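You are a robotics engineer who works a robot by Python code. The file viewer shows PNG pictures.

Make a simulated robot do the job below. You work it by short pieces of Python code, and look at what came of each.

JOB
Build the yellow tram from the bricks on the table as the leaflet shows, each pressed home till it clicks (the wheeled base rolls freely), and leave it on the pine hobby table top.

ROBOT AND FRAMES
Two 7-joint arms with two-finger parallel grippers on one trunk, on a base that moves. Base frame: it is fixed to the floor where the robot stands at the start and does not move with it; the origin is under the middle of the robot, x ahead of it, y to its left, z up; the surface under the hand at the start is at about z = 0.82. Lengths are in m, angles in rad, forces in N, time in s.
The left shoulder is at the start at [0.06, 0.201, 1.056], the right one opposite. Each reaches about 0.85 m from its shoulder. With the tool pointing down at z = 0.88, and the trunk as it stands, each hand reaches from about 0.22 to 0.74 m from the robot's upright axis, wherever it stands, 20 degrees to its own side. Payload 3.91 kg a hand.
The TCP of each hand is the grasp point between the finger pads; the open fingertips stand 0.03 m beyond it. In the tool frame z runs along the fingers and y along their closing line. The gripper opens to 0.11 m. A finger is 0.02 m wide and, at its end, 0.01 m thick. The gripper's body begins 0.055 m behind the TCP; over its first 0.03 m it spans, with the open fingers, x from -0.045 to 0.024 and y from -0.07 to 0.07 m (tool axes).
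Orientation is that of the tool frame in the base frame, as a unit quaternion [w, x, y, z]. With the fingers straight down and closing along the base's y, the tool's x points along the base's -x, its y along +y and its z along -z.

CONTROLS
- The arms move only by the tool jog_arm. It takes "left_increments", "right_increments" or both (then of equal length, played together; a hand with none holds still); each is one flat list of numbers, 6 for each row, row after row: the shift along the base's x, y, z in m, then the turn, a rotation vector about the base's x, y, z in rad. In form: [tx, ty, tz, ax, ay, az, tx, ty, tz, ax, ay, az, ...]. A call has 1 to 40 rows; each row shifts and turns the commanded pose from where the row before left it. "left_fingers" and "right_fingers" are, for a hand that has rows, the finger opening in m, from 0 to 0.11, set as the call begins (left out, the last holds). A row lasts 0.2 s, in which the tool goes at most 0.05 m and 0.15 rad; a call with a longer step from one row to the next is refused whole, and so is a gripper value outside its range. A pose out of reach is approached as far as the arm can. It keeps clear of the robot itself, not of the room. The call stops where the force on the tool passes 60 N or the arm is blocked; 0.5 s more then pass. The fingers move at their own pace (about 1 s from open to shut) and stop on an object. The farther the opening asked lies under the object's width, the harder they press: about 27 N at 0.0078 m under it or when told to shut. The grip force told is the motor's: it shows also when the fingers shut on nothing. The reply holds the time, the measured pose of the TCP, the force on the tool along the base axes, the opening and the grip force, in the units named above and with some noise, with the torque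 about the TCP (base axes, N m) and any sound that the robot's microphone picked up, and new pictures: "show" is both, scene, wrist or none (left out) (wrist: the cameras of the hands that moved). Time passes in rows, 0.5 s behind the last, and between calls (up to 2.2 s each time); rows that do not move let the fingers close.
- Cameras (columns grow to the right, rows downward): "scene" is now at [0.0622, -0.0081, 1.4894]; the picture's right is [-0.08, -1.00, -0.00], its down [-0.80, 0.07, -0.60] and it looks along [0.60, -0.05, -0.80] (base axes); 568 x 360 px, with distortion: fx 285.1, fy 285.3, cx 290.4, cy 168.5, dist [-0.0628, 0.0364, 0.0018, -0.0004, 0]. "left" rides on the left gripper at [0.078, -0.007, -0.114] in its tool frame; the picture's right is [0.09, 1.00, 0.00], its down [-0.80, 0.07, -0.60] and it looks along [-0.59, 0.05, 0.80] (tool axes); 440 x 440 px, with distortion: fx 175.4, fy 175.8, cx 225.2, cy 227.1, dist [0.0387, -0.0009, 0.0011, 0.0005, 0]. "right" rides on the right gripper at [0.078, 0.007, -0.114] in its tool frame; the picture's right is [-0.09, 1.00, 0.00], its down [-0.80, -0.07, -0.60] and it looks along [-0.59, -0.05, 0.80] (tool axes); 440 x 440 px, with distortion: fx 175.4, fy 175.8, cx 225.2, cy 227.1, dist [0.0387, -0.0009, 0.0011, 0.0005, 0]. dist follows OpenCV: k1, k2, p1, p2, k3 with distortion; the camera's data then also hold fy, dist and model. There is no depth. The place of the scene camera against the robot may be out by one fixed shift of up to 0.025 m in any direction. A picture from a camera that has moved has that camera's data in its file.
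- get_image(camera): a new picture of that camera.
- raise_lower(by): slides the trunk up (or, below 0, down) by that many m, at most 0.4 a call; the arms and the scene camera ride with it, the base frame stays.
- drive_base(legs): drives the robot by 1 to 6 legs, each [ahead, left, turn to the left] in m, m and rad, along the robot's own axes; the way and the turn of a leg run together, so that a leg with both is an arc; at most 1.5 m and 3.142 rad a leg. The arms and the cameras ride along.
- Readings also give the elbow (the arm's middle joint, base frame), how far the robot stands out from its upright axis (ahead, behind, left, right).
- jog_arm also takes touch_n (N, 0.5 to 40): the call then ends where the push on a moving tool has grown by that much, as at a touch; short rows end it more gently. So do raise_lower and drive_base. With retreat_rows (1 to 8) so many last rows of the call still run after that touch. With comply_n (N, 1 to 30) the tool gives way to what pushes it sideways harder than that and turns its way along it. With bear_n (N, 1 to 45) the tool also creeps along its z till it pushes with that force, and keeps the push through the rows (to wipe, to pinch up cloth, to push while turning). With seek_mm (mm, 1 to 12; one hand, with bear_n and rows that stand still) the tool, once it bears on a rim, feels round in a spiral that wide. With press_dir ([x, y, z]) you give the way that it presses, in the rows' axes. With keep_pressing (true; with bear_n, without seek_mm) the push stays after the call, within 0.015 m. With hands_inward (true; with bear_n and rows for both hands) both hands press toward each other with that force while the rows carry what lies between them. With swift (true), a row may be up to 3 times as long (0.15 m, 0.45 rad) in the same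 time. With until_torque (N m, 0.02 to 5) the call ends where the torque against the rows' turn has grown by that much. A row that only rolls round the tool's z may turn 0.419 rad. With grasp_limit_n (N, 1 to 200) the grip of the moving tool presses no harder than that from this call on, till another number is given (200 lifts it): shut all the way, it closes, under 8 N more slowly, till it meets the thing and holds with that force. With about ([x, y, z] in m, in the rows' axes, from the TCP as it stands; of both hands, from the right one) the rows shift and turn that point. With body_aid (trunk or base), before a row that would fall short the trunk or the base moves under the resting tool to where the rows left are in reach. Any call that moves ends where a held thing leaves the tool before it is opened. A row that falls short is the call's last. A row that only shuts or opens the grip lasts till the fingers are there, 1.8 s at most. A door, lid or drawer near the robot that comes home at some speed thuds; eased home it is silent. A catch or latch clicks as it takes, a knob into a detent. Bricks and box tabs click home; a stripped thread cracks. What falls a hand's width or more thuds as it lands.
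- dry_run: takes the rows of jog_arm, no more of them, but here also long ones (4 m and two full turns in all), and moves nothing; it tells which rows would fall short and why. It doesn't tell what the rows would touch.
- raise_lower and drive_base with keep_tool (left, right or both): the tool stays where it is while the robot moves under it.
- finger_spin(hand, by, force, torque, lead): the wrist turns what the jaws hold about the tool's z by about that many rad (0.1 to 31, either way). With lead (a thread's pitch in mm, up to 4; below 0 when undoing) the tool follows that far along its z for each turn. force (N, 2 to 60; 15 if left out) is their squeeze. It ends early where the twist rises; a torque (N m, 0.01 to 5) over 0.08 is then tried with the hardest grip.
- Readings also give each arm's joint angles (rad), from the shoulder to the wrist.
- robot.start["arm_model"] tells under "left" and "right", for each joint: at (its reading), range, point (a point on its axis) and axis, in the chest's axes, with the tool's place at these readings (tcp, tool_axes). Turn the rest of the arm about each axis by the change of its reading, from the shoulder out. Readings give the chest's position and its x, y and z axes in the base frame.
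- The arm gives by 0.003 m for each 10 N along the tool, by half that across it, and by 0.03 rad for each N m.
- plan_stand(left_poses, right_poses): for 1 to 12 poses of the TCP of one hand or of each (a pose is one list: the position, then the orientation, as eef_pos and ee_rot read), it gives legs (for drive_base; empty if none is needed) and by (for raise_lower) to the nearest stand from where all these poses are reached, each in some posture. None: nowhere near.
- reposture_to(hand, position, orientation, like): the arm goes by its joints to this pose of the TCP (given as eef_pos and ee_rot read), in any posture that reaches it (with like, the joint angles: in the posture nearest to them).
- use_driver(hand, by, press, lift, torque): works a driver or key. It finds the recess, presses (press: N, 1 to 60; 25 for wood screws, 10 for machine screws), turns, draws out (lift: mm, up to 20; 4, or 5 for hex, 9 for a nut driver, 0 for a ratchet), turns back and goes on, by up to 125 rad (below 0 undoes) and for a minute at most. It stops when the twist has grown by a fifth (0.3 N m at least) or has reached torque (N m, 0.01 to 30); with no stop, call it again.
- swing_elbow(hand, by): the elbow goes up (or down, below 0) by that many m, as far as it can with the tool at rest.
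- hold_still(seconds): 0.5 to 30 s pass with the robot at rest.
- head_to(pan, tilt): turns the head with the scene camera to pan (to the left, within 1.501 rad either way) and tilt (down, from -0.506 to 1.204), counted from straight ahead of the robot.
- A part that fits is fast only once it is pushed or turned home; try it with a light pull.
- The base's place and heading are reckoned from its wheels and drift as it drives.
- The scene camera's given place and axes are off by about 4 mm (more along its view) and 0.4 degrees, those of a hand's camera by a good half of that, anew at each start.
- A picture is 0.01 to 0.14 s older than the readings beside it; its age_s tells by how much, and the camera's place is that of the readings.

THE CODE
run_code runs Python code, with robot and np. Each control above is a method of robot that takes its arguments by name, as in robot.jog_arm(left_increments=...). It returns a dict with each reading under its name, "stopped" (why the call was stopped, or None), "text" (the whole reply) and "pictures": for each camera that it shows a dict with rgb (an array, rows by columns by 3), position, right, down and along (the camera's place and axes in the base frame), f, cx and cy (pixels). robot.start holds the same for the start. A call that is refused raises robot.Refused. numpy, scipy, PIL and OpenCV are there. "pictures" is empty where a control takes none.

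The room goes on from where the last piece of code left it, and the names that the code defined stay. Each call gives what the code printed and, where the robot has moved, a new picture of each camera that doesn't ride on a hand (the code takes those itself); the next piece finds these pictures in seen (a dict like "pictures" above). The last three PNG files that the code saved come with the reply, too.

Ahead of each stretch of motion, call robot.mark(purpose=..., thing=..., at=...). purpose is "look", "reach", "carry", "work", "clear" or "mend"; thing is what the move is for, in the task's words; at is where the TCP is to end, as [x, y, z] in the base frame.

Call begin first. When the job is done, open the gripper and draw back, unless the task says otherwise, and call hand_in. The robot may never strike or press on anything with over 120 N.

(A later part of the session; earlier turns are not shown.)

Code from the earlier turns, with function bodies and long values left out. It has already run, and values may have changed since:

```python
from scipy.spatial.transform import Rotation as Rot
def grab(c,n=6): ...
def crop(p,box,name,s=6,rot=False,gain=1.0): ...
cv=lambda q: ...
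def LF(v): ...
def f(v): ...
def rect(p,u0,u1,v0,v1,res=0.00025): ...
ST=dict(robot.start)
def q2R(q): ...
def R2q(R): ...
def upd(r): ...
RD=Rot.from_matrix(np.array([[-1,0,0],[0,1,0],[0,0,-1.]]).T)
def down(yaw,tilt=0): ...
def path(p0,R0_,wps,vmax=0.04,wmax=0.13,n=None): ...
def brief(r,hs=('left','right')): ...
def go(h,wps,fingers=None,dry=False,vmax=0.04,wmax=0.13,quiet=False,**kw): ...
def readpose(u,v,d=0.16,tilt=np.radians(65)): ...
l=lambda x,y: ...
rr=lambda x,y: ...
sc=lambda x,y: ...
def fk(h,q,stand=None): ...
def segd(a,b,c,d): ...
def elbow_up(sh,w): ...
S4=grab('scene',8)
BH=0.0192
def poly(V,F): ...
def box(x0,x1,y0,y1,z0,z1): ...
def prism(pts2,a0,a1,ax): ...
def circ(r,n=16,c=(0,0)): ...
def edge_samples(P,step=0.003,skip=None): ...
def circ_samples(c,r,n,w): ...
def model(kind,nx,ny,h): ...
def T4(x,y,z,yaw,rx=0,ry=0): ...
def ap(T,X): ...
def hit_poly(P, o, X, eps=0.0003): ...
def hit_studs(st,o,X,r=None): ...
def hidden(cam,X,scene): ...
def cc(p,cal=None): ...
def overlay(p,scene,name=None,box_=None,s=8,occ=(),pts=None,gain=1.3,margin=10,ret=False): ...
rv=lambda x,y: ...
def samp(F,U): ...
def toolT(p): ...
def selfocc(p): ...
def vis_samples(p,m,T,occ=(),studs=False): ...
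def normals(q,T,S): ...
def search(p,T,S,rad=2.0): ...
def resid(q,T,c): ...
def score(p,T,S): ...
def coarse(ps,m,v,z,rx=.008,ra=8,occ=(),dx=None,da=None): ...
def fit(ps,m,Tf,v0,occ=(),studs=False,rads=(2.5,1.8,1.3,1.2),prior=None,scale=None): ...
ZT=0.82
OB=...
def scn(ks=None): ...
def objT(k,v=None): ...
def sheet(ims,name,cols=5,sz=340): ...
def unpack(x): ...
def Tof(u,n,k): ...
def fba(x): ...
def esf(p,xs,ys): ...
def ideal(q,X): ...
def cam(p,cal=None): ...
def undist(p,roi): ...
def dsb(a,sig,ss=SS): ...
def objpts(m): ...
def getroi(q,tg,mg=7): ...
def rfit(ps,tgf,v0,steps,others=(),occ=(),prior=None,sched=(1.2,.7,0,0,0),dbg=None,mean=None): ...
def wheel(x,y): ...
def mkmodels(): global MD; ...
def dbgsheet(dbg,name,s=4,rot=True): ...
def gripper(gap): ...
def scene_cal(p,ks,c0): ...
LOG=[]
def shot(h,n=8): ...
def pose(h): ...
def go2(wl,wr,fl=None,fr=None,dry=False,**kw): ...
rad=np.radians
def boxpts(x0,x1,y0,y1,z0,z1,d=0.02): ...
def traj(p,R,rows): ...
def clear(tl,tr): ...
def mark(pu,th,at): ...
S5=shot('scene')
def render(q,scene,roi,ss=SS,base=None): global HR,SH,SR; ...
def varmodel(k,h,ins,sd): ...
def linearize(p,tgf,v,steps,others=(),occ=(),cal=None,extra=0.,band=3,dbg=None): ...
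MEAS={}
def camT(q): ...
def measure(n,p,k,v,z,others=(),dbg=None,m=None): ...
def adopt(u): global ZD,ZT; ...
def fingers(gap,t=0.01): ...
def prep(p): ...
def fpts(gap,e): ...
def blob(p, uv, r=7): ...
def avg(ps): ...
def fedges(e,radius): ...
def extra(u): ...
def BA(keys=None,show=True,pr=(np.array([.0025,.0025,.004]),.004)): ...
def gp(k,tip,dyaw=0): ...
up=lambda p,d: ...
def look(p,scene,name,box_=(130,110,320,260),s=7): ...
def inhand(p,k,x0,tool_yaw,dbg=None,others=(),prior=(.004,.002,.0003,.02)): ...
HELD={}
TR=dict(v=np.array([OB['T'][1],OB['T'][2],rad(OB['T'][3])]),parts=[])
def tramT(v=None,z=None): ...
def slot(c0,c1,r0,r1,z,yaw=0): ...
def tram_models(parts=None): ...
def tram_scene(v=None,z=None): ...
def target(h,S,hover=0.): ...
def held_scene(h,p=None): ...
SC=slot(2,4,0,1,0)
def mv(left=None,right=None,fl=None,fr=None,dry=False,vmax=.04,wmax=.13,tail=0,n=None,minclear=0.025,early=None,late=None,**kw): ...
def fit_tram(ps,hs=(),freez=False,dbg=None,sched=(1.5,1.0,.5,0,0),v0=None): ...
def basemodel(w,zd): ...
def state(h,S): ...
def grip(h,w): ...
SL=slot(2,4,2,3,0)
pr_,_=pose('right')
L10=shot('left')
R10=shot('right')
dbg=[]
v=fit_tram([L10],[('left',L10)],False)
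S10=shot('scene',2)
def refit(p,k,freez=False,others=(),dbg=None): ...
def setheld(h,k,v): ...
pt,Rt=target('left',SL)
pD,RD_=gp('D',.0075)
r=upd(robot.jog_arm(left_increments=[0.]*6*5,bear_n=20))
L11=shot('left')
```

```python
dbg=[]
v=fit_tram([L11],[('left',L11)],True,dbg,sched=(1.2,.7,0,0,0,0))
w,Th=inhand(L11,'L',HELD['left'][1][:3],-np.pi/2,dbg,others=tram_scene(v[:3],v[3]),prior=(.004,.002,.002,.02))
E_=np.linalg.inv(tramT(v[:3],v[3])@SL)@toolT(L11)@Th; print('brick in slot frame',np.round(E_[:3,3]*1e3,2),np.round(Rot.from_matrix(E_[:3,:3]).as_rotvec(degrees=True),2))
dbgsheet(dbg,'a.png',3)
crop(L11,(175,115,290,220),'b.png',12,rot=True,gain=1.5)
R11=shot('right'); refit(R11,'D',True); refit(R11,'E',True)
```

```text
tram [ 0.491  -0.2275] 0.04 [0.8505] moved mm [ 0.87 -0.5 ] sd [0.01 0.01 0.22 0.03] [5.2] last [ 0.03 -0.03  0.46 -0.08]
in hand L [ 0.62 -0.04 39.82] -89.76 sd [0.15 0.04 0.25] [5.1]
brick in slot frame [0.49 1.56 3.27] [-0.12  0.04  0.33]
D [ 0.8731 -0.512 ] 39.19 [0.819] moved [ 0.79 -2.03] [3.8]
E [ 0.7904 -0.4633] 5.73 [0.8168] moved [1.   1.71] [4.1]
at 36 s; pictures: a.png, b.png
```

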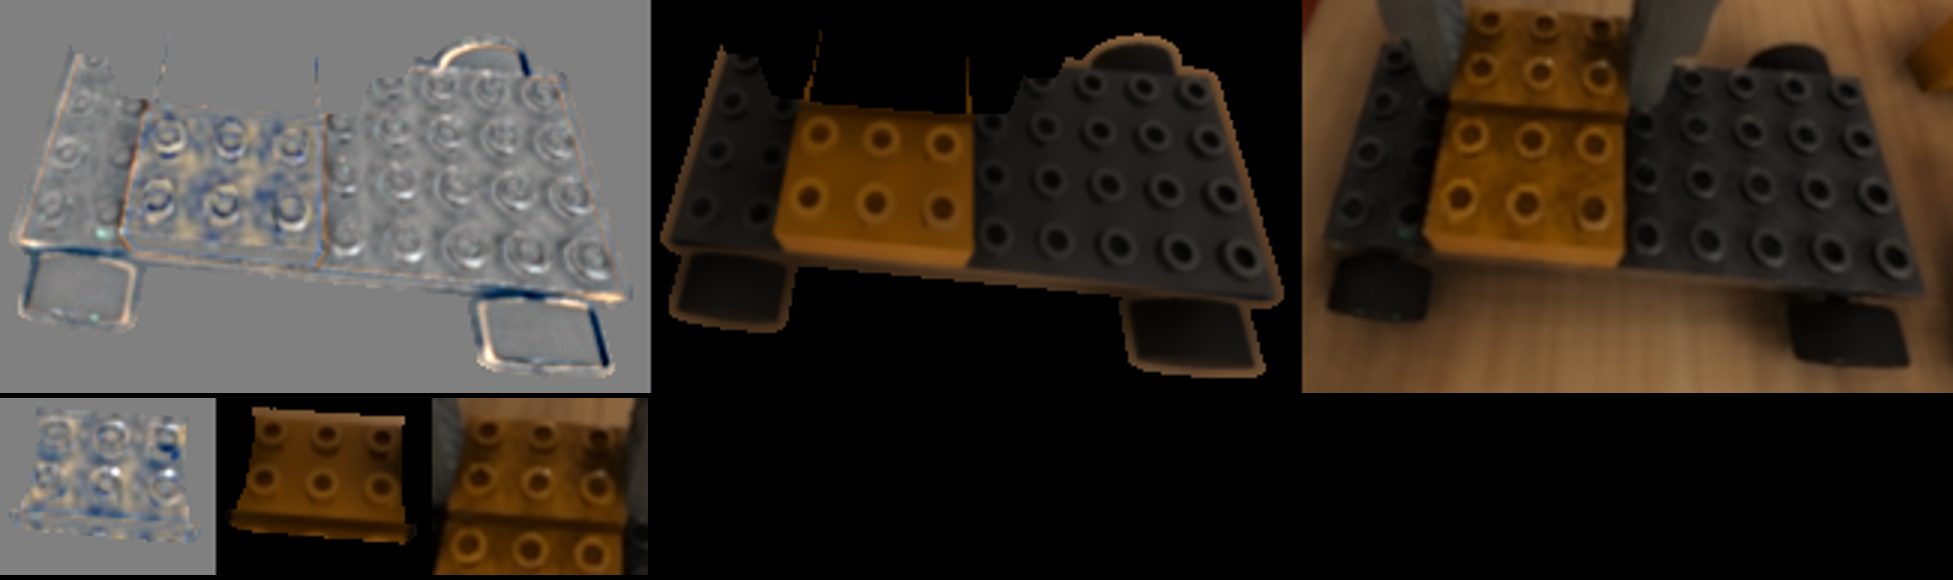

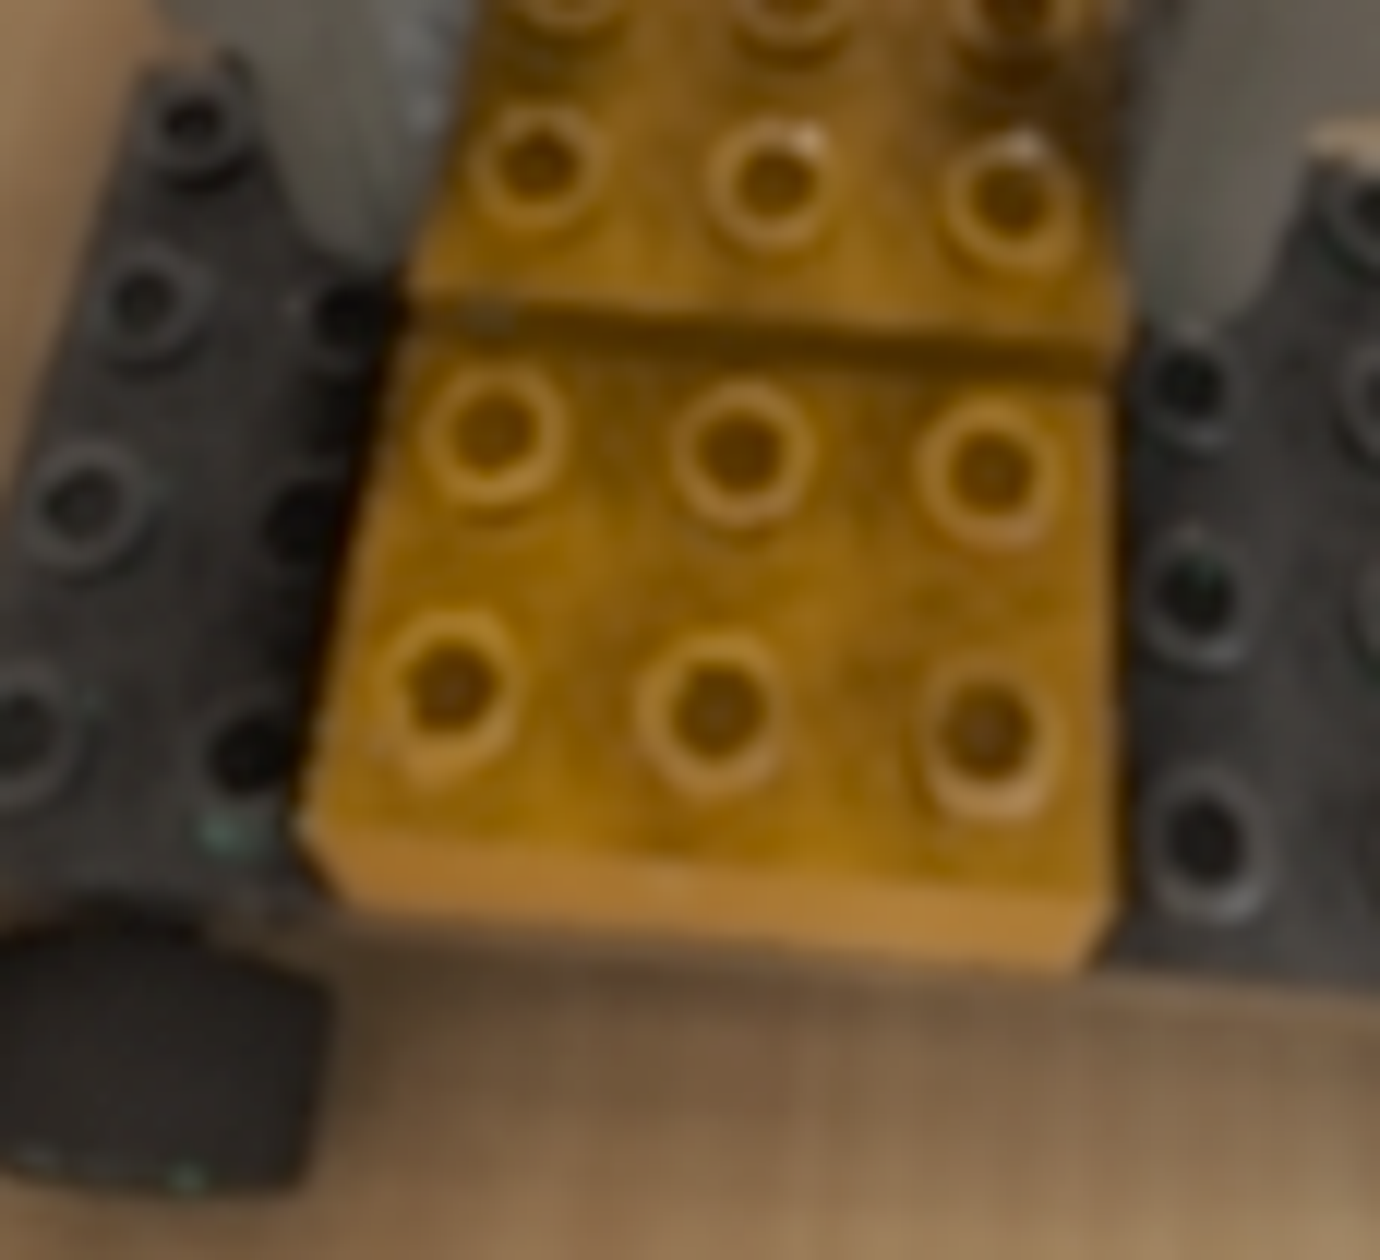

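```python
print([robot.get_image(camera='left')['pictures']['left']['age_s'] for i in range(5)])
def rel(h,S,n=6,dbg=None,hold=False,quiet=False):
    """held part against its slot, both taken from one picture of the same hand"""
    p=shot(h,n); k=HELD[h][0]
    v=fit_tram([p],[(h,p)],True,dbg,sched=(1.5,1,.5,0,0,0))
    if hold: Th=HELD[h][2]
    else: w,Th=inhand(p,k,HELD[h][1][:3],HELD[h][1][3],dbg,others=tram_scene(v[:3],v[3]),prior=(.002,.001,.0006,.01))
    W=tramT(v[:3],v[3]); B=toolT(p)@Th; E=np.linalg.inv(W@S)@B
    e=S[:3,:3]@E[:3,3]; a=S[:3,:3]@Rot.from_matrix(E[:3,:3]).as_rotvec()
    print('>>> part off its slot (along, across, up) mm',np.round(e*1e3,2),'deg',np.round(np.degrees(a),2))
    TR['v']=v[:3].copy()
    return dict(p=p,e=W[:3,:3]@e,a=W[:3,:3]@a,v=v,Th=Th,B=B)
def jog(h,rows,**kw):
    a=pose(h)[0]; r=upd(robot.jog_arm(**{h+'_increments':[float(x) for x in np.ravel(rows)]},**kw)); brief(r,[h]); print('   shift',np.round((pose(h)[0]-a)*1e3,2)); return r
mark('mend','yellow 2x3 brick (step 2)',pt)
r=jog('left',[[0,0,.002,0,0,0],[-.0005,-.0015,0,0,0,rad(-.25)],[0]*6])
o=rel('left',SL)
```

```text
[0.03, 0.03, 0.03, 0.03, 0.03]
t 36.9 stopped: None
  left [0.467, -0.2083, 0.8937] rpy [ 0.2 -0.2 90.2] F [-1.9, 3.6, 13.8] T [-0.01, 0.12, 0.0] gap 0.0463 gf 26.6
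  | left joints allow a turn about the tool's z of: [5.76, -1.92]
   shift [-1.42 -0.56  0.4 ]
tram [ 0.4896 -0.2278] 0.06 [0.8507] moved mm [-0.48 -0.83] sd [0.01 0.01 0.22 0.03] [5.0] last [-0.02 -0.06  0.51 -0.01]
in hand L [ 0.75 -0.06 39.6 ] -89.78 sd [0.14 0.03 0.23] [4.9]
>>> part off its slot (along, across, up) mm [0.44 1.37 3.69] deg [0.1  0.06 0.27]
at 37 s; pictures: scene
```

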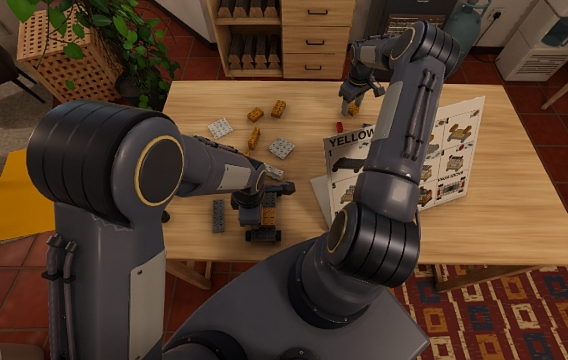

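```python
r=jog('left',[[0,0,.003,0,0,0],[0,0,.0022,0,0,0],[0]*6])
o=rel('left',SL)
```

```text
t 37.8 stopped: None
  left [0.4641, -0.2096, 0.8948] rpy [ 0.2 -0.3 90.2] F [-0.2, 0.0, -0.2] T [-0.03, -0.02, 0.02] gap 0.0463 gf 26.3
  | left joints allow a turn about the tool's z of: [5.76, -1.92]
   shift [-1.78  0.16  0.7 ]
tram [ 0.4887 -0.2272] 0.05 [0.851] moved mm [-0.97  0.62] sd [0.01 0.02 0.23 0.03] [4.9] last [-0.01  0.    0.08 -0.02]
in hand L [ 0.63 -0.06 39.78] -89.87 sd [0.13 0.03 0.22] [4.9]
>>> part off its slot (along, across, up) mm [-0.37  1.07  3.87] deg [0.18 0.04 0.15]
at 38 s; pictures: scene
```

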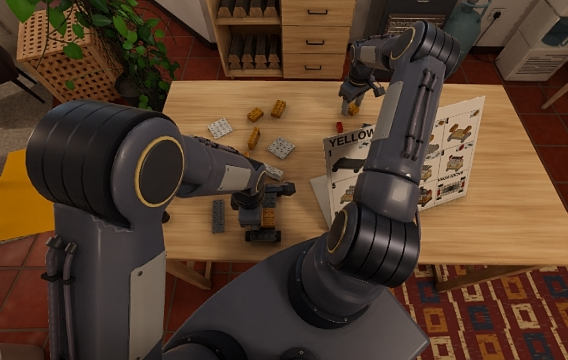

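```python
r=jog('left',[[.0002,-.0011,0,0,0,0],[0]*6])
o=rel('left',SL)
if np.linalg.norm(o['e'][:2])<.0007:
    mark('work','yellow 2x3 brick (step 2)',pt)
    r=jog('left',[[0]*6]*5,bear_n=20)
    o=rel('left',SL)
```

```text
t 38.6 stopped: None
  left [0.466, -0.2118, 0.8955] rpy [ 0.2 -0.3 90.2] F [-0.3, 0.9, -0.4] T [0.04, 0.01, 0.02] gap 0.0463 gf 26.8
  | left joints allow a turn about the tool's z of: [5.76, -1.92]
   shift [ 0.4  -1.49  1.05]
tram [ 0.4888 -0.2275] 0.09 [0.8518] moved mm [ 0.15 -0.25] sd [0.01 0.02 0.23 0.03] [4.9] last [ 0.   -0.02  0.32 -0.  ]
in hand L [ 0.69 -0.06 39.7 ] -89.84 sd [0.14 0.04 0.23] [4.9]
>>> part off its slot (along, across, up) mm [-0.06 -0.12  4.14] deg [0.29 0.   0.24]
t 39.9 stopped: None
  left [0.467, -0.2108, 0.8905] rpy [ 0.1 -0.2 90.2] F [0.6, 1.7, 20.5] T [0.05, 0.13, 0.0] gap 0.0463 gf 26.8
  | left joints allow a turn about the tool's z of: [5.76, -1.92]
  | heard: click
   shift [ 0.95 -0.15 -6.02]
tram [ 0.4898 -0.228 ] 0.12 [0.8505] moved mm [ 1.04 -0.49] sd [0.01 0.01 0.23 0.03] [5.1] last [ 0.03 -0.04  0.78 -0.06]
in hand L [ 0.86 -0.07 39.47] -89.84 sd [0.16 0.04 0.26] [5.5]
>>> part off its slot (along, across, up) mm [-0.11  0.04 -0.35] deg [ 0.23 -0.08  0.24]
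at 40 s; pictures: scene
```

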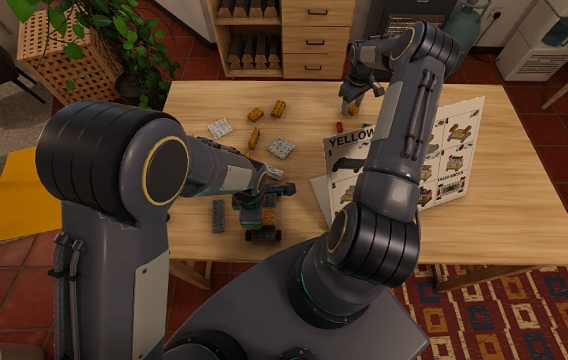

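```python
TR['parts'].append(('b23',SL)); HELD.pop('left')
def drop_ob(k):
    for key in [q for q in MEAS if q[1]==k]: del MEAS[key]
drop_ob('L')
mark('clear','yellow 2x3 brick (step 2)',up(pose('left')[0],.05))
r=upd(robot.jog_arm(left_increments=[0,0,.006,0,0,0]+[0.]*12,right_increments=[0.]*18,left_fingers=.088,right_fingers=.020)); brief(r)
def took(h,k,ty,dbg=None):
    p=shot(h); x0=ap(np.linalg.inv(toolT(p)),[OB[k][1],OB[k][2],ZT]); print('expected',np.round(x0*1e3,1)); x0[1]=0
    v,T=inhand(p,k,x0,ty,dbg,prior=(.004,.002,.0007,.02)); HELD[h]=(k,v,T); drop_ob(k); return p
assert ST['left_finger_gap']>.06 and ST['right_grip_force']>20
p=took('right','D',0)
SD=slot(5,7,0,1,0); pt,Rt=target('right',SD); pt0=pt+[.005,0,.010]
pP,RP=gp('P',.0075,-90); pl_,_=pose('left'); pr_,_=pose('right')
mark('carry','yellow 2x3 brick (step 3)',pt)
r=mv(left=[(up(pl_,.045),None),(up(pP,.085)+[-.02,-.03,0],down(rad(0))),(up(pP,.05),RP)],right=[(up(pr_,.045)+[-.005,.005,0],None),((.70,-.275,.95),down(rad(5))),(up(pt0,.03)+[.004,0,0],Rt),(pt0,Rt)],tail=2,late='right',delay=3)
dbg=[]; o=rel('right',SD,dbg=dbg); dbgsheet(dbg,'a.png',3)
L12=shot('left'); refit(L12,'P')
```

```text
t 41.2 stopped: None
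  left [0.4662, -0.2105, 0.8898] rpy [-0.  -0.5 90.2] F [-0.2, -0.6, -0.9] T [0.01, -0.01, 0.0] gap 0.0881 gf 0.0
  right [0.8704, -0.5103, 0.8562] rpy [ 0.  0. 39.] F [-0.3, -0.3, -0.5] T [0.0, -0.01, 0.02] gap 0.0309 gf 27.1
  | left joints allow a turn about the tool's z of: [5.76, -1.92]
  | right joints allow a turn about the tool's z of: [4.189, -2.618]
expected [-2.1  0.4 38. ]
in hand D [-0.43 -0.16 38.1 ] 0.19 sd [0.19 0.05 0.31] [4.4]
rows 19 leaflet 0.035 hands 0.096 
t 45.5 stopped: None
  left [0.5727, 0.0384, 0.9063] rpy [  0.2   0.3 -21.1] F [0.1, -0.9, 1.1] T [0.01, 0.02, 0.03] gap 0.0881 gf 0.2
  right [0.5179, -0.2423, 0.9007] rpy [-0.1  0.5  0.2] F [0.1, -0.5, 1.2] T [-0.02, 0.0, 0.0] gap 0.0309 gf 26.9
  | left joints allow a turn about the tool's z of: [2.967, -4.189]
  | right joints allow a turn about the tool's z of: [3.491, -4.887]
    left at [0.5728 0.0384 0.9059] err mm [-0.1  0.  -0.9] [ 0.13  0.32 -0.12] elbow [0.3254, 0.0786, 1.303] q [-0.166, 1.112, 0.234, 1.367, -0.716, 0.922, -0.187]
    right at [ 0.5181 -0.2432  0.9012] err mm [-0.3  0.5  0.7] [-0.02  0.49  0.22] elbow [0.5058, -0.3264, 1.4074] q [-0.298, 0.709, -0.264, 2.279, -0.703, 0.274, 1.395]
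    arm-leaflet 0.140
tram [ 0.4897 -0.2285] -0.07 [0.8518] moved mm [-0.13 -0.58] sd [0.01 0.02 0.28 0.04] [4.4] last [ 0.   -0.   -0.04 -0.03]
in hand D [-6.900e-01  2.000e-02  3.823e+01] 0.24 sd [0.15 0.05 0.27] [6.2]
>>> part off its slot (along, across, up) mm [ 4.8   1.36 11.19] deg [-0.01  0.49  0.47]
P [0.5739 0.0389] 69.02 [] moved [1.1  0.59] [4.6]
at 46 s; pictures: scene, a.png
```

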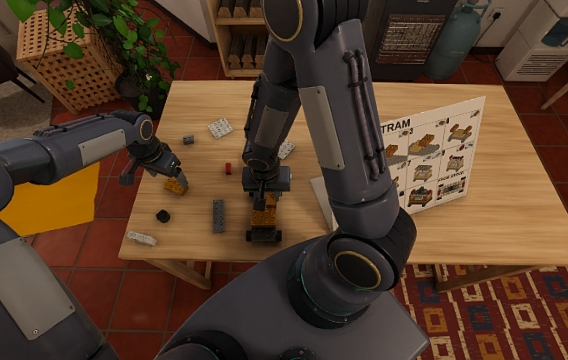

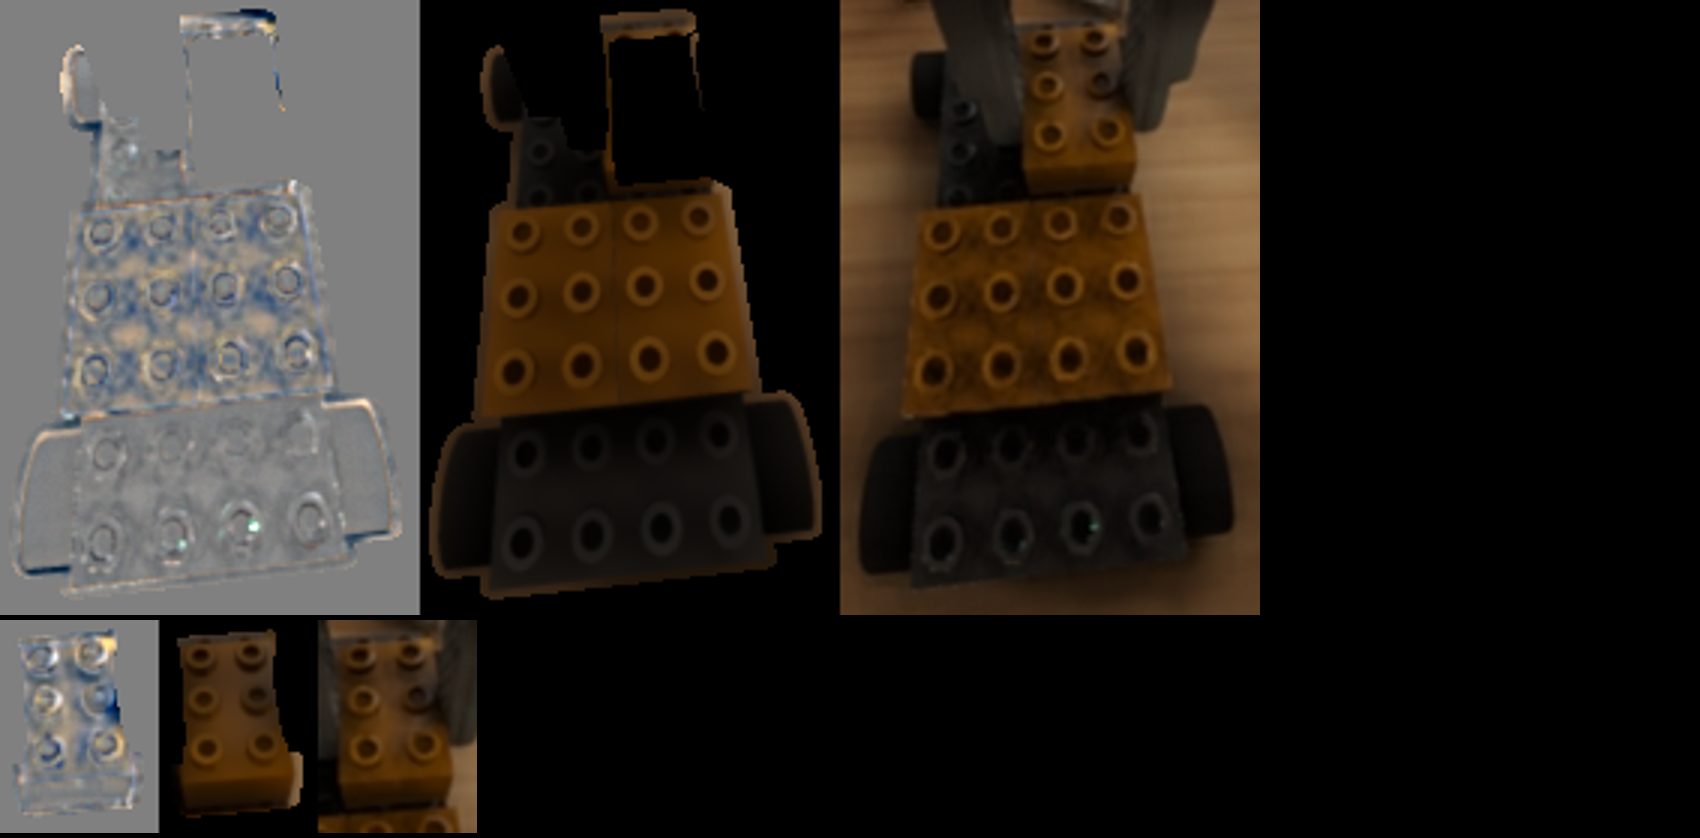

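```python
def rel(h,S,n=6,dbg=None,hold=False,also=()):
    p=shot(h,n); k=HELD[h][0]; tm=tram_models(); hs=held_scene(h,p)
    c=(tramT()@S)[:3,3]
    def Wf(v): return T4(*(c+v[:3]),0)@T4(0,0,0,v[3],v[4],v[5])@T4(*(-c),0)@tramT()
    v,inf=rfit([p],lambda v:[(m,Wf(v)@T) for m,T in tm],np.zeros(6),[3e-4,3e-4,5e-4,.004,.008,.006],prior=[.01,.01,.002,.1,.004,.004],others=hs,dbg=dbg,sched=(2,1.2,.7,0,0,0))
    W=Wf(v); print('tram shift',np.round(v[:3]*1e3,2),np.round(np.degrees(v[3:]),2),inf['rms'],'last',np.round(inf['last']*1e3,2))
    if hold: Th=HELD[h][2]
    else: w,Th=inhand(p,k,HELD[h][1][:3],HELD[h][1][3],dbg,others=[(m,W@T) for m,T in tm],prior=(.002,.001,.0005,.006))
    B=toolT(p)@Th; E=np.linalg.inv(W@S)@B
    e=S[:3,:3]@E[:3,3]; a=S[:3,:3]@Rot.from_matrix(E[:3,:3]).as_rotvec()
    print('>>> part off its slot (along, across, up) mm',np.round(e*1e3,2),'deg',np.round(np.degrees(a),2))
    TR['v']=np.array([W[0,3],W[1,3],np.arctan2(W[1,0],W[0,0])])
    return dict(p=p,e=W[:3,:3]@e,a=W[:3,:3]@a,W=W,Th=Th,B=B,h=h)
def correct(o,z=.0052,off=(0,0),tail=1,tilt=.7,**kw):
    a=-o['a']*[tilt,tilt,1]; tcp=toolT(o['p'])[:3,3]; b=o['B'][:3,3]
    d=-o['e']+o['W'][:3,:3]@[off[0],off[1],z]+np.cross(a,tcp-b)
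    lat=np.r_[d[:2],0,a]; dn=np.array([0,0,d[2],0,0,0])
    if abs(d[2])<.002 and np.linalg.norm(d[:2])<.003: rows=[lat+dn]
    else: rows=[lat*.7+dn*.4,lat*.3+dn*.6]
    return jog(o['h'],rows+[[0]*6]*tail,**kw)
def press(h,S,thing,N=20,rows=5,check=True):
    mark('work',thing,target(h,S)[0])
    r=jog(h,[[0]*6]*rows,bear_n=N)
    o=rel(h,S) if check else None
    return 'click' in r['text'],o
def place(h,S,thing,o=None,N=20,tol=.0006,z=.0052,rows=5):
    o=o or rel(h,S)
    correct(o,z); o=rel(h,S)
    if np.linalg.norm(o['e'][:2])>tol or abs(o['a'][2])>rad(.9):
        if np.linalg.norm(o['e'][:2])>.003: print('TOO FAR'); return False,o
        correct(o,min(max(o['e'][2],.0046),z+.001)); o=rel(h,S)
        if np.linalg.norm(o['e'][:2])>.0009: print('STILL OFF'); return False,o
    return press(h,S,thing,N,rows)
o=rel('right',SD)
ok,o=place('right',SD,'yellow 2x3 brick (step 3)',o); print(ok)
```

```text
tram shift [-0.1  -0.04 -1.11] [-0.03 -0.08  0.44] [4.4] last [-0.    0.01 -0.04  0.06  0.03  0.15]
in hand D [-6.500e-01  1.000e-02  3.818e+01] 0.24 sd [0.14 0.05 0.26] [6.2]
>>> part off its slot (along, across, up) mm [ 4.77  1.38 11.79] deg [0.07 0.05 0.5 ]
t 46.3 stopped: None
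  right [0.5139, -0.2433, 0.8941] rpy [-0.1 -0.  -0.3] F [-0.2, 0.6, -0.2] T [-0.02, -0.03, 0.02] gap 0.0309 gf 26.9
  | right joints allow a turn about the tool's z of: [3.491, -4.887]
   shift [-3.7  -2.41 -5.43]
tram shift [ 0.58 -1.24 -0.06] [ 0.08 -0.24  0.61] [4.3] last [ 0.03 -0.   -0.03  0.23 -0.57 -0.46]
in hand D [-5.700e-01  1.000e-02  3.801e+01] 0.19 sd [0.15 0.05 0.26] [6.2]
>>> part off its slot (along, across, up) mm [0.76 0.05 5.46] deg [ 0.01 -0.59 -0.06]
t 47.4 stopped: None
  right [0.5132, -0.244, 0.8945] rpy [-0.2  0.6 -0.2] F [-0.2, 0.8, 1.0] T [0.01, -0.03, 0.02] gap 0.0309 gf 27.2
  | right joints allow a turn about the tool's z of: [3.491, -4.887]
   shift [-1.    0.41 -2.48]
tram shift [-1.3   0.89 -1.34] [-0.07 -0.05 -0.14] [4.6] last [-0.05  0.01  0.   -0.05  0.01  0.88]
in hand D [-6.500e-01  1.000e-02  3.819e+01] 0.14 sd [0.15 0.05 0.27] [6.4]
>>> part off its slot (along, across, up) mm [ 0.78 -0.37  4.07] deg [-0.11  0.81 -0.14]
t 48.6 stopped: None
  right [0.5137, -0.2438, 0.8941] rpy [-0.2  0.2 -0.3] F [1.0, -0.7, 18.3] T [0.08, 0.16, -0.03] gap 0.0309 gf 26.9
  | right joints allow a turn about the tool's z of: [3.491, -4.887]
   shift [0.54 0.94 0.14]
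tram shift [ 0.02  0.79 -0.85] [ 0.   -0.17  0.46] [4.2] last [ 0.01  0.02  0.01  0.15  0.19 -0.28]
in hand D [-5.800e-01  2.000e-02  3.804e+01] 0.21 sd [0.15 0.05 0.26] [6.3]
>>> part off its slot (along, across, up) mm [ 1.29 -0.16  3.89] deg [ 0.11 -0.07 -0.01]
False
at 49 s; pictures: scene
```

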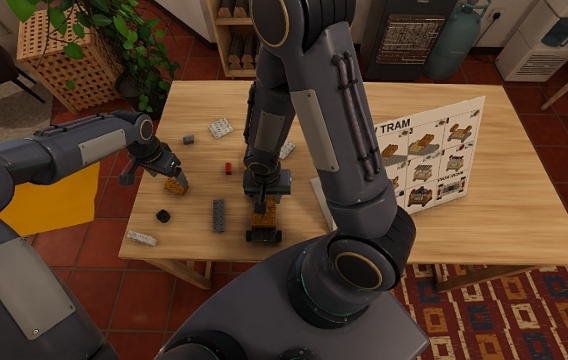

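```python
p=o['p']; crop(p,(165,120,275,240),'b.png',10,rot=True,gain=1.7)
W=o['W']; overlay(p,[(m,W@T) for m,T in tram_models()]+[(MD['b23'],o['B'])],'a.png',(165,100,295,240),9,occ=selfocc(p),gain=1.7)
```

```text
at 49 s; pictures: b.png, a.png
```

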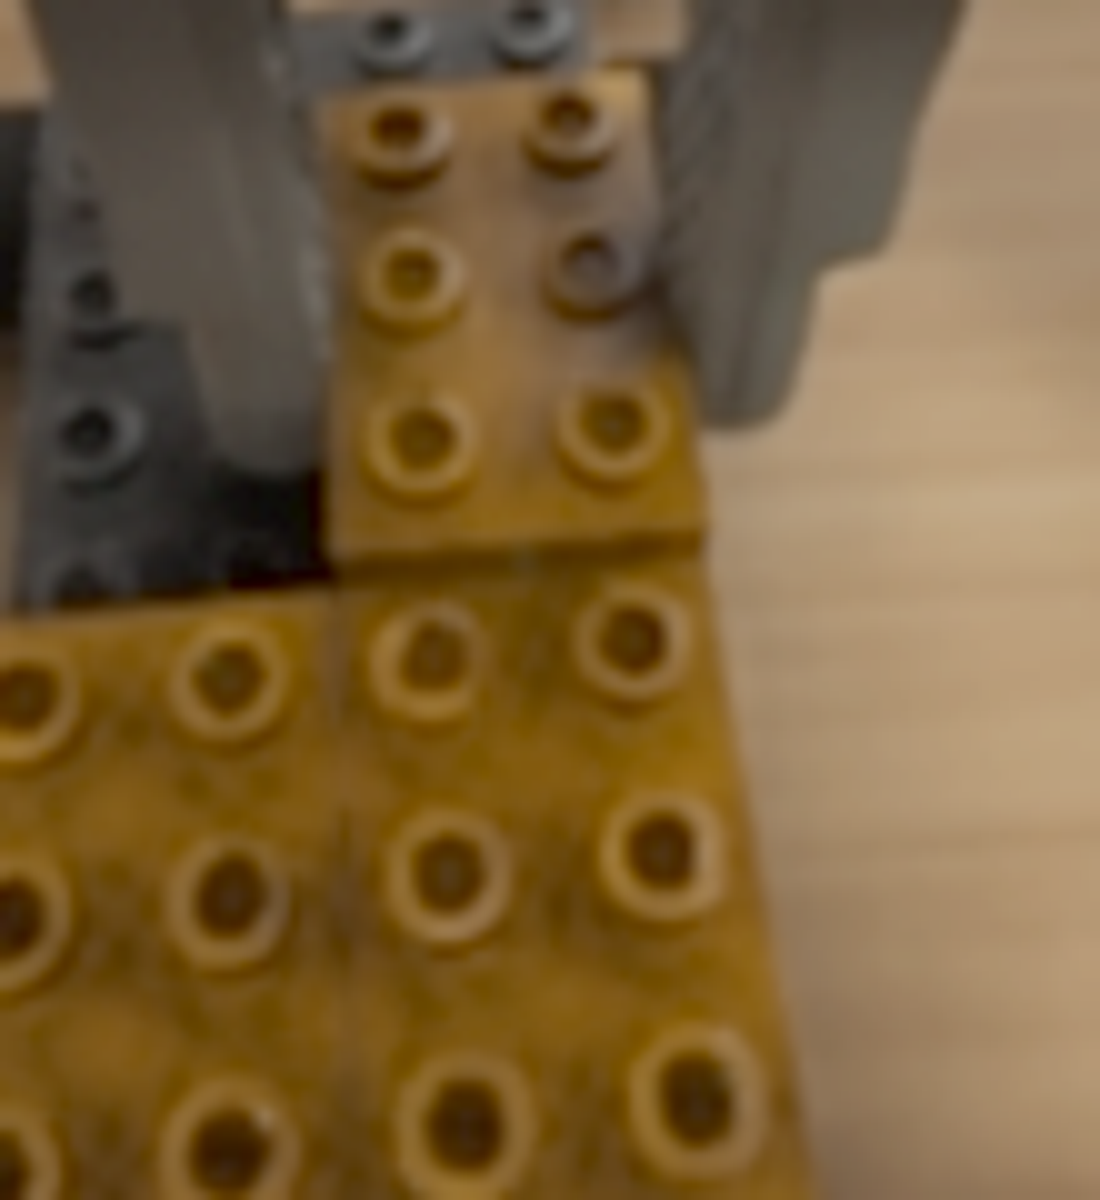

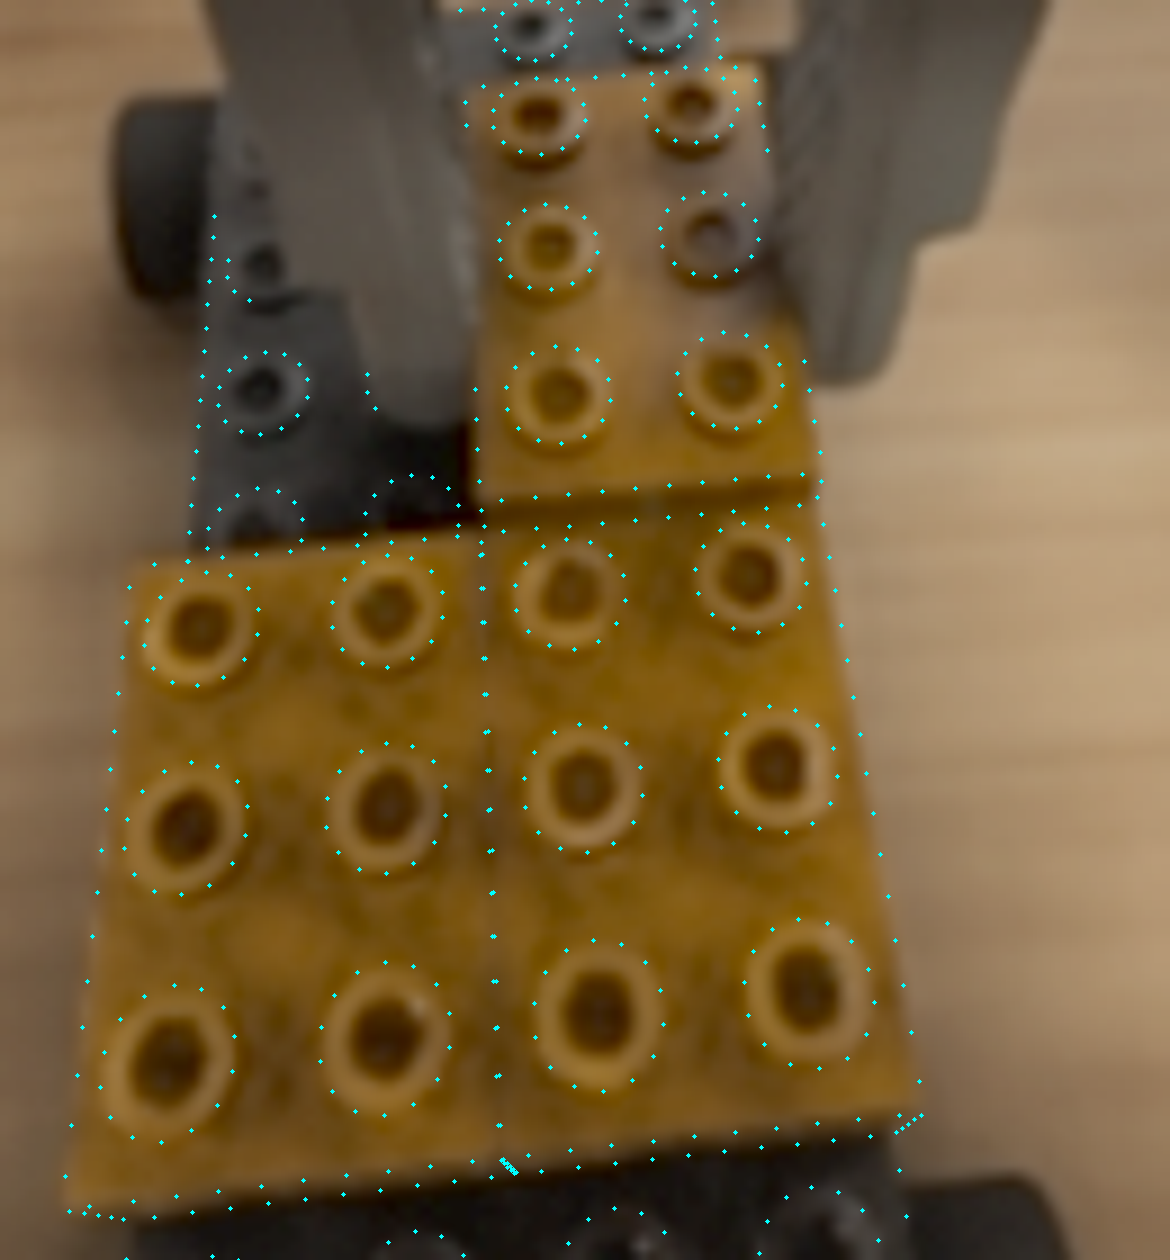

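```python
mark('mend','yellow 2x3 brick (step 3)',target('right',SD)[0])
r=jog('right',[[0,0,.0055,0,0,0],[0,0,.0027,0,0,0],[-.001,.0001,0,0,0,0],[-.001,0,0,0,0,0],[0]*6])
o=rel('right',SD)
```

```text
t 50.1 stopped: None
  right [0.5122, -0.2427, 0.8946] rpy [-0.2  0.7 -0.2] F [1.1, 0.4, -0.6] T [0.03, 0.01, 0.0] gap 0.0309 gf 27.2
  | right joints allow a turn about the tool's z of: [3.491, -4.887]
   shift [-2.43 -0.83  3.12]
tram shift [-1.11 -0.83 -0.23] [ 0.03  0.03 -0.11] [4.8] last [-0.04 -0.03  0.   -0.22 -0.6   0.75]
in hand D [-0.59  0.04 38.06] 0.17 sd [0.15 0.05 0.27] [6.7]
>>> part off its slot (along, across, up) mm [-0.1  -0.12  6.38] deg [-0.13  0.71 -0.12]
at 50 s; pictures: scene
```

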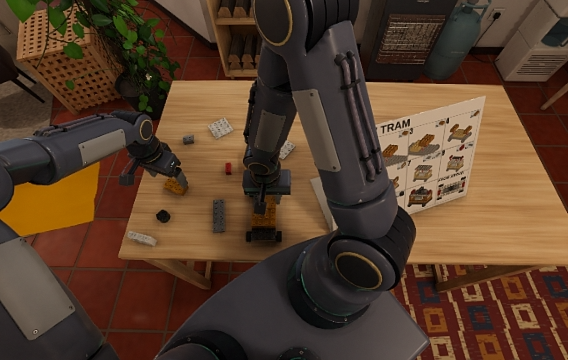

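```python
ok,o=press('right',SD,'yellow 2x3 brick (step 3)'); print(ok)
```

```text
t 51.3 stopped: None
  right [0.5124, -0.2447, 0.8924] rpy [-0.   0.3 -0.3] F [-0.1, -3.3, 19.9] T [0.11, 0.01, 0.02] gap 0.0309 gf 27.4
  | right joints allow a turn about the tool's z of: [3.491, -4.887]
   shift [ 1.56 -0.09 -2.93]
tram shift [ 1.13  0.35 -0.24] [-0.1  -0.58  0.76] [4.8] last [ 0.06  0.03 -0.05  0.25  0.03 -0.24]
in hand D [-4.700e-01 -3.000e-02  3.778e+01] 0.09 sd [0.16 0.06 0.27] [6.8]
>>> part off its slot (along, across, up) mm [ 0.3  -0.6   3.83] deg [ 0.59 -0.44 -0.18]
False
at 51 s; pictures: scene
```

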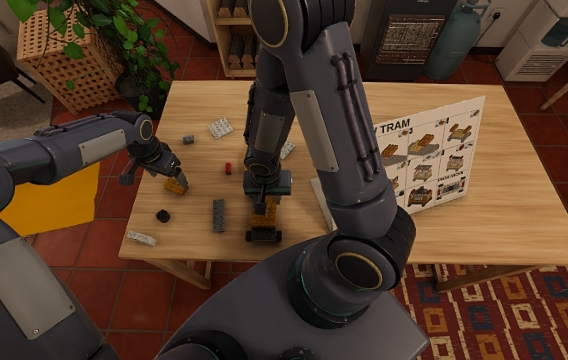

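```python
ok,o=press('right',SD,'yellow 2x3 brick (step 3)',N=30,rows=4); print(ok)
```

```text
t 52.5 stopped: None
  right [0.5116, -0.2437, 0.8875] rpy [-0.3  0.6 -0.1] F [-0.5, -2.3, 21.6] T [0.04, -0.13, -0.02] gap 0.0309 gf 27.2
  | right joints allow a turn about the tool's z of: [3.491, -5.061]
  | heard: click
   shift [-0.98  0.12 -5.55]
tram shift [-0.79 -0.56 -1.34] [-0.06  0.04 -0.06] [4.5] last [-0.02 -0.01 -0.04 -0.01 -0.32  0.51]
in hand D [-0.5  -0.08 37.65] 0.11 sd [0.18 0.06 0.3 ] [6.2]
>>> part off its slot (along, across, up) mm [ 0.05 -0.03 -0.49] deg [-0.19  0.57  0.01]
True
at 52 s; pictures: scene
```

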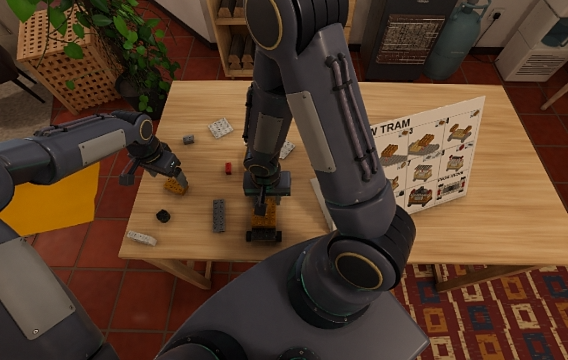

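```python
TR['parts'].append(('b23',SD)); HELD.pop('right'); ZD=.8515
def release(h,w,thing,other=None):
    F=ST[h+'_wrist_force'][2]; mark('clear',thing,up(pose(h)[0],.05))
    d={h+'_increments':[0,0,float(max(F,0)*.0003),0,0,0]+[0.]*12,h+'_fingers':float(w)}
    if other: d[other[0]+'_increments']=[0.]*18; d[other[0]+'_fingers']=float(other[1])
    r=upd(robot.jog_arm(**d)); brief(r,[h]+([other[0]] if other else [])); assert r[h+'_finger_gap']>w-.006
release('right',.056,'yellow 2x3 brick (step 3)')
pA,RA_=gp('A',.0155); pP,RP=gp('P',.0075,-90); pr_,_=pose('right')
mark('reach','yellow 2x3 brick (step 3)',pA)
r=mv(left=[(pP,RP)],right=[(up(pr_,.05),None),((.70,-.21,.945),down(rad(-25))),(up(pA,.035),RA_)],tail=1,late='left')
R13=shot('right');L13=shot('left')
vA=refit(R13,'A',True); refit(R13,'A'); refit(R13,'B'); refit(L13,'P',True); refit(L13,'P')
look(R13,scn('AB'),'a.png',s=4);look(L13,scn('P'),'b.png',s=4)
```

```text
t 53.3 stopped: None
  right [0.5115, -0.2441, 0.8876] rpy [-0.3  0.6 -0.1] F [0.0, -0.9, 1.0] T [0.02, 0.0, -0.05] gap 0.0554 gf 0.0
  | right joints allow a turn about the tool's z of: [3.491, -4.887]
rows 12 leaflet 0.042 hands 0.082 
t 57.0 stopped: None
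  left [0.5737, 0.0392, 0.8578] rpy [ -0.2  -0.4 -21. ] F [0.9, -0.3, -0.4] T [0.01, 0.0, -0.03] gap 0.0881 gf 0.1
  right [0.846, -0.1802, 0.8994] rpy [ -0.3   0.  -41.1] F [1.1, 0.2, -0.4] T [0.02, -0.01, -0.02] gap 0.0554 gf 0.0
  | left joints allow a turn about the tool's z of: [2.967, -4.189]
  | right joints allow a turn about the tool's z of: [2.094, -4.538]
    left at [0.574  0.0392 0.8557] err mm [ 0.1  0.3 -1.2] [-0.32 -0.22  0.06] elbow [0.3395, 0.0838, 1.2726] q [-0.148, 1.206, 0.201, 1.344, -0.742, 0.829, -0.18]
    right at [ 0.8452 -0.1794  0.9005] err mm [-0.2  3.3  0.7] [-0.2   0.08  0.11] elbow [0.611, -0.3201, 1.2653] q [0.126, 1.127, -0.152, 0.932, -0.246, 1.031, 1.269]
    arm-leaflet 0.154
A [ 0.8452 -0.1827] -41.41 [0.8194] moved [-0.22 -0.01] [5.0]
A [ 0.8452 -0.1826] -41.37 [] moved [-0.22  0.03] [4.9]
B [ 0.8718 -0.2612] -19.12 [] moved [ 0.37 -0.38] [3.6]
P [0.5745 0.0389] 69.07 [0.8182] moved [ 0.54 -0.01] [5.0]
P [0.5738 0.0391] 69.06 [] moved [-0.1  0.2] [5.3]
at 57 s; pictures: scene, a.png, b.png
```

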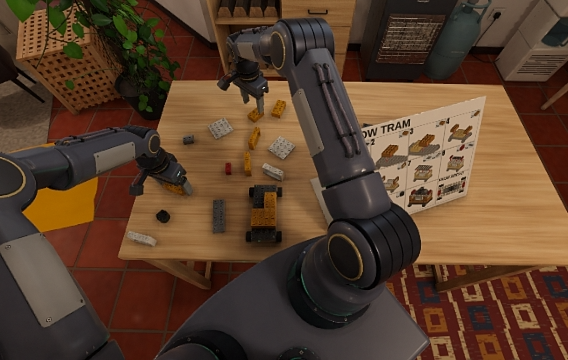

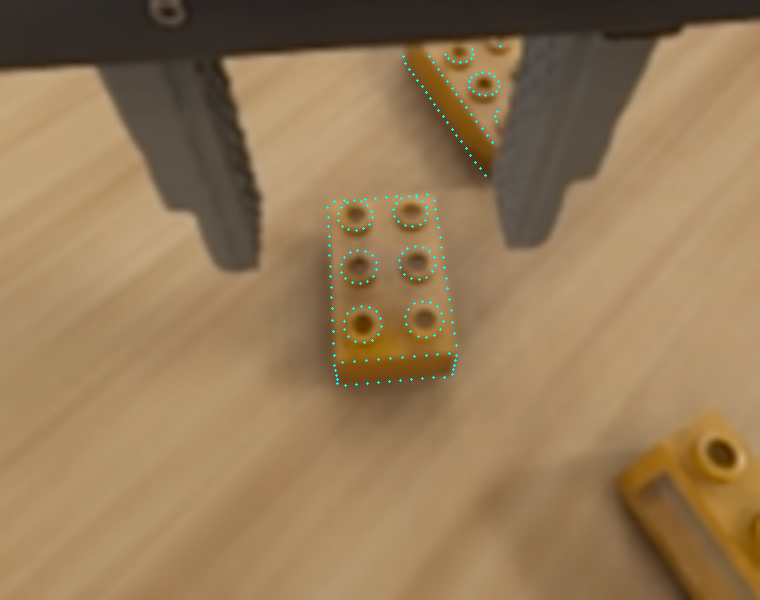

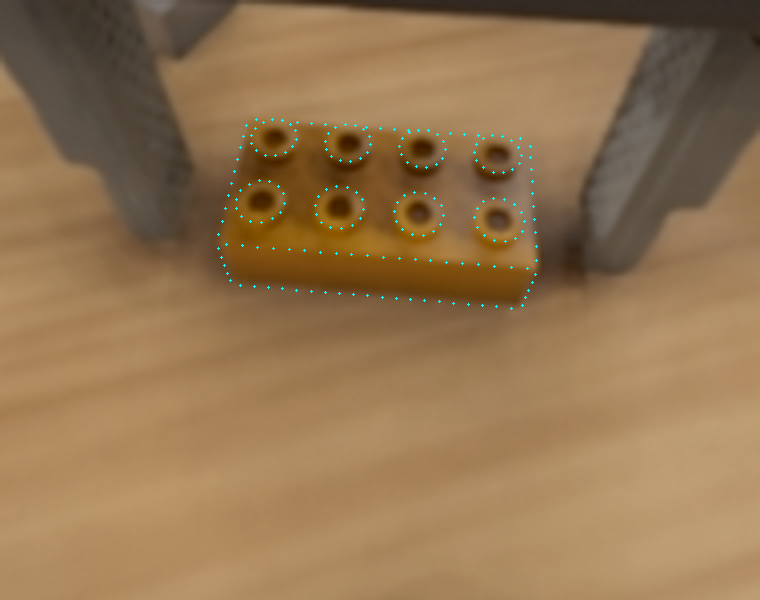

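```python
pA,RA_=gp('A',.0150)
r=mv(right=[(pA,RA_)],tail=1,n=2)
p=shot('right'); v=refit(p,'A',True); x=ap(np.linalg.inv(toolT(p)),[v[0],v[1],v[3]]); print('brick bottom in tool',np.round(x*1e3,2),'grip depth',(0.03-(x[2]-BH))*1e3)
if .003<0.03-(x[2]-BH)<.0058:
    r=upd(robot.jog_arm(left_increments=[0.]*6,right_increments=[0.]*6,left_fingers=0.052,right_fingers=0.020)); brief(r)
    took('right','A',0); took('left','P',np.pi/2)
```

```text
rows 2 leaflet 0.233 hands 0.185 
t 57.8 stopped: None
  right [0.8477, -0.1843, 0.8633] rpy [  0.    0.3 -41.1] F [-0.8, -0.3, -0.8] T [0.02, 0.02, -0.02] gap 0.0554 gf 0.1
  | right joints allow a turn about the tool's z of: [2.094, -4.538]
    right at [ 0.847  -0.1858  0.863 ] err mm [ 1.7 -3.2 -1.4] [0.26 0.18 0.21] elbow [0.6252, -0.3159, 1.2443] q [0.159, 1.189, -0.15, 0.922, -0.239, 0.97, 1.251]
    arm-leaflet 0.139
A [ 0.8458 -0.1836] -41.29 [0.8196] moved [ 0.55 -0.99] [5.3]
brick bottom in tool [ 2.09  0.78 43.35] grip depth 5.852324030611953
at 58 s; pictures: scene
```

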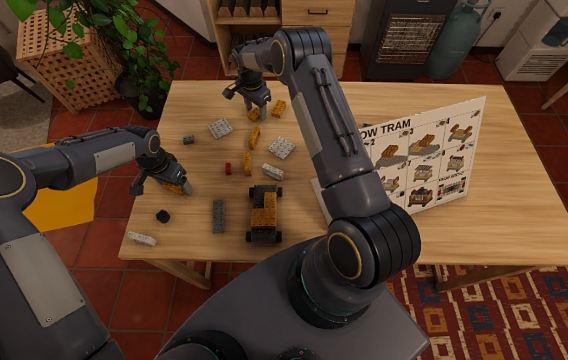

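```python
d=toolT(p)[:3,:3]@np.array([.0018,.0007,0])+[0,0,.0016]
r=jog('right',[np.r_[d,0,0,0]])
r=upd(robot.jog_arm(left_increments=[0.]*6,right_increments=[0.]*6,left_fingers=0.052,right_fingers=0.020)); brief(r)
dbg=[]
p=took('right','A',0,dbg); inhand(p,'A',HELD['right'][1][:3],0,prior=(.004,.002,.004,.02)); took('left','P',np.pi/2,dbg); dbgsheet(dbg,'a.png',5)
```

```text
t 58.4 stopped: None
  right [0.8433, -0.1816, 0.8657] rpy [  0.2   0.2 -41.1] F [0.5, -0.7, 0.5] T [0.01, 0.0, 0.01] gap 0.0554 gf 0.1
  | right joints allow a turn about the tool's z of: [2.094, -4.538]
   shift [-1.91  0.32  3.58]
t 59.3 stopped: None
  left [0.5741, 0.0407, 0.8559] rpy [ -0.2  -0.3 -21. ] F [0.2, 0.1, 0.0] T [-0.01, 0.0, -0.02] gap 0.0624 gf 26.8
  right [0.8435, -0.1815, 0.8656] rpy [  0.    0.3 -41.1] F [0.0, -0.4, -0.1] T [0.03, 0.0, -0.04] gap 0.0304 gf 27.0
  | left joints allow a turn about the tool's z of: [2.967, -4.189]
  | right joints allow a turn about the tool's z of: [2.094, -4.538]
expected [ 1.7  1.8 47.2]
in hand A [ 4.000e-02 -1.000e-01  4.582e+01] 0.11 sd [0.18 0.05 0.33] [6.2]
in hand A [ 0.53 -0.06 44.86] 0.22 sd [0.2  0.05 0.36] [6.2]
expected [ 0.1 -0.5 36.9]
in hand P [-0.54  0.04 36.77] 89.91 sd [0.07 0.02 0.11] [5.5]
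at 59 s; pictures: scene, a.png
```

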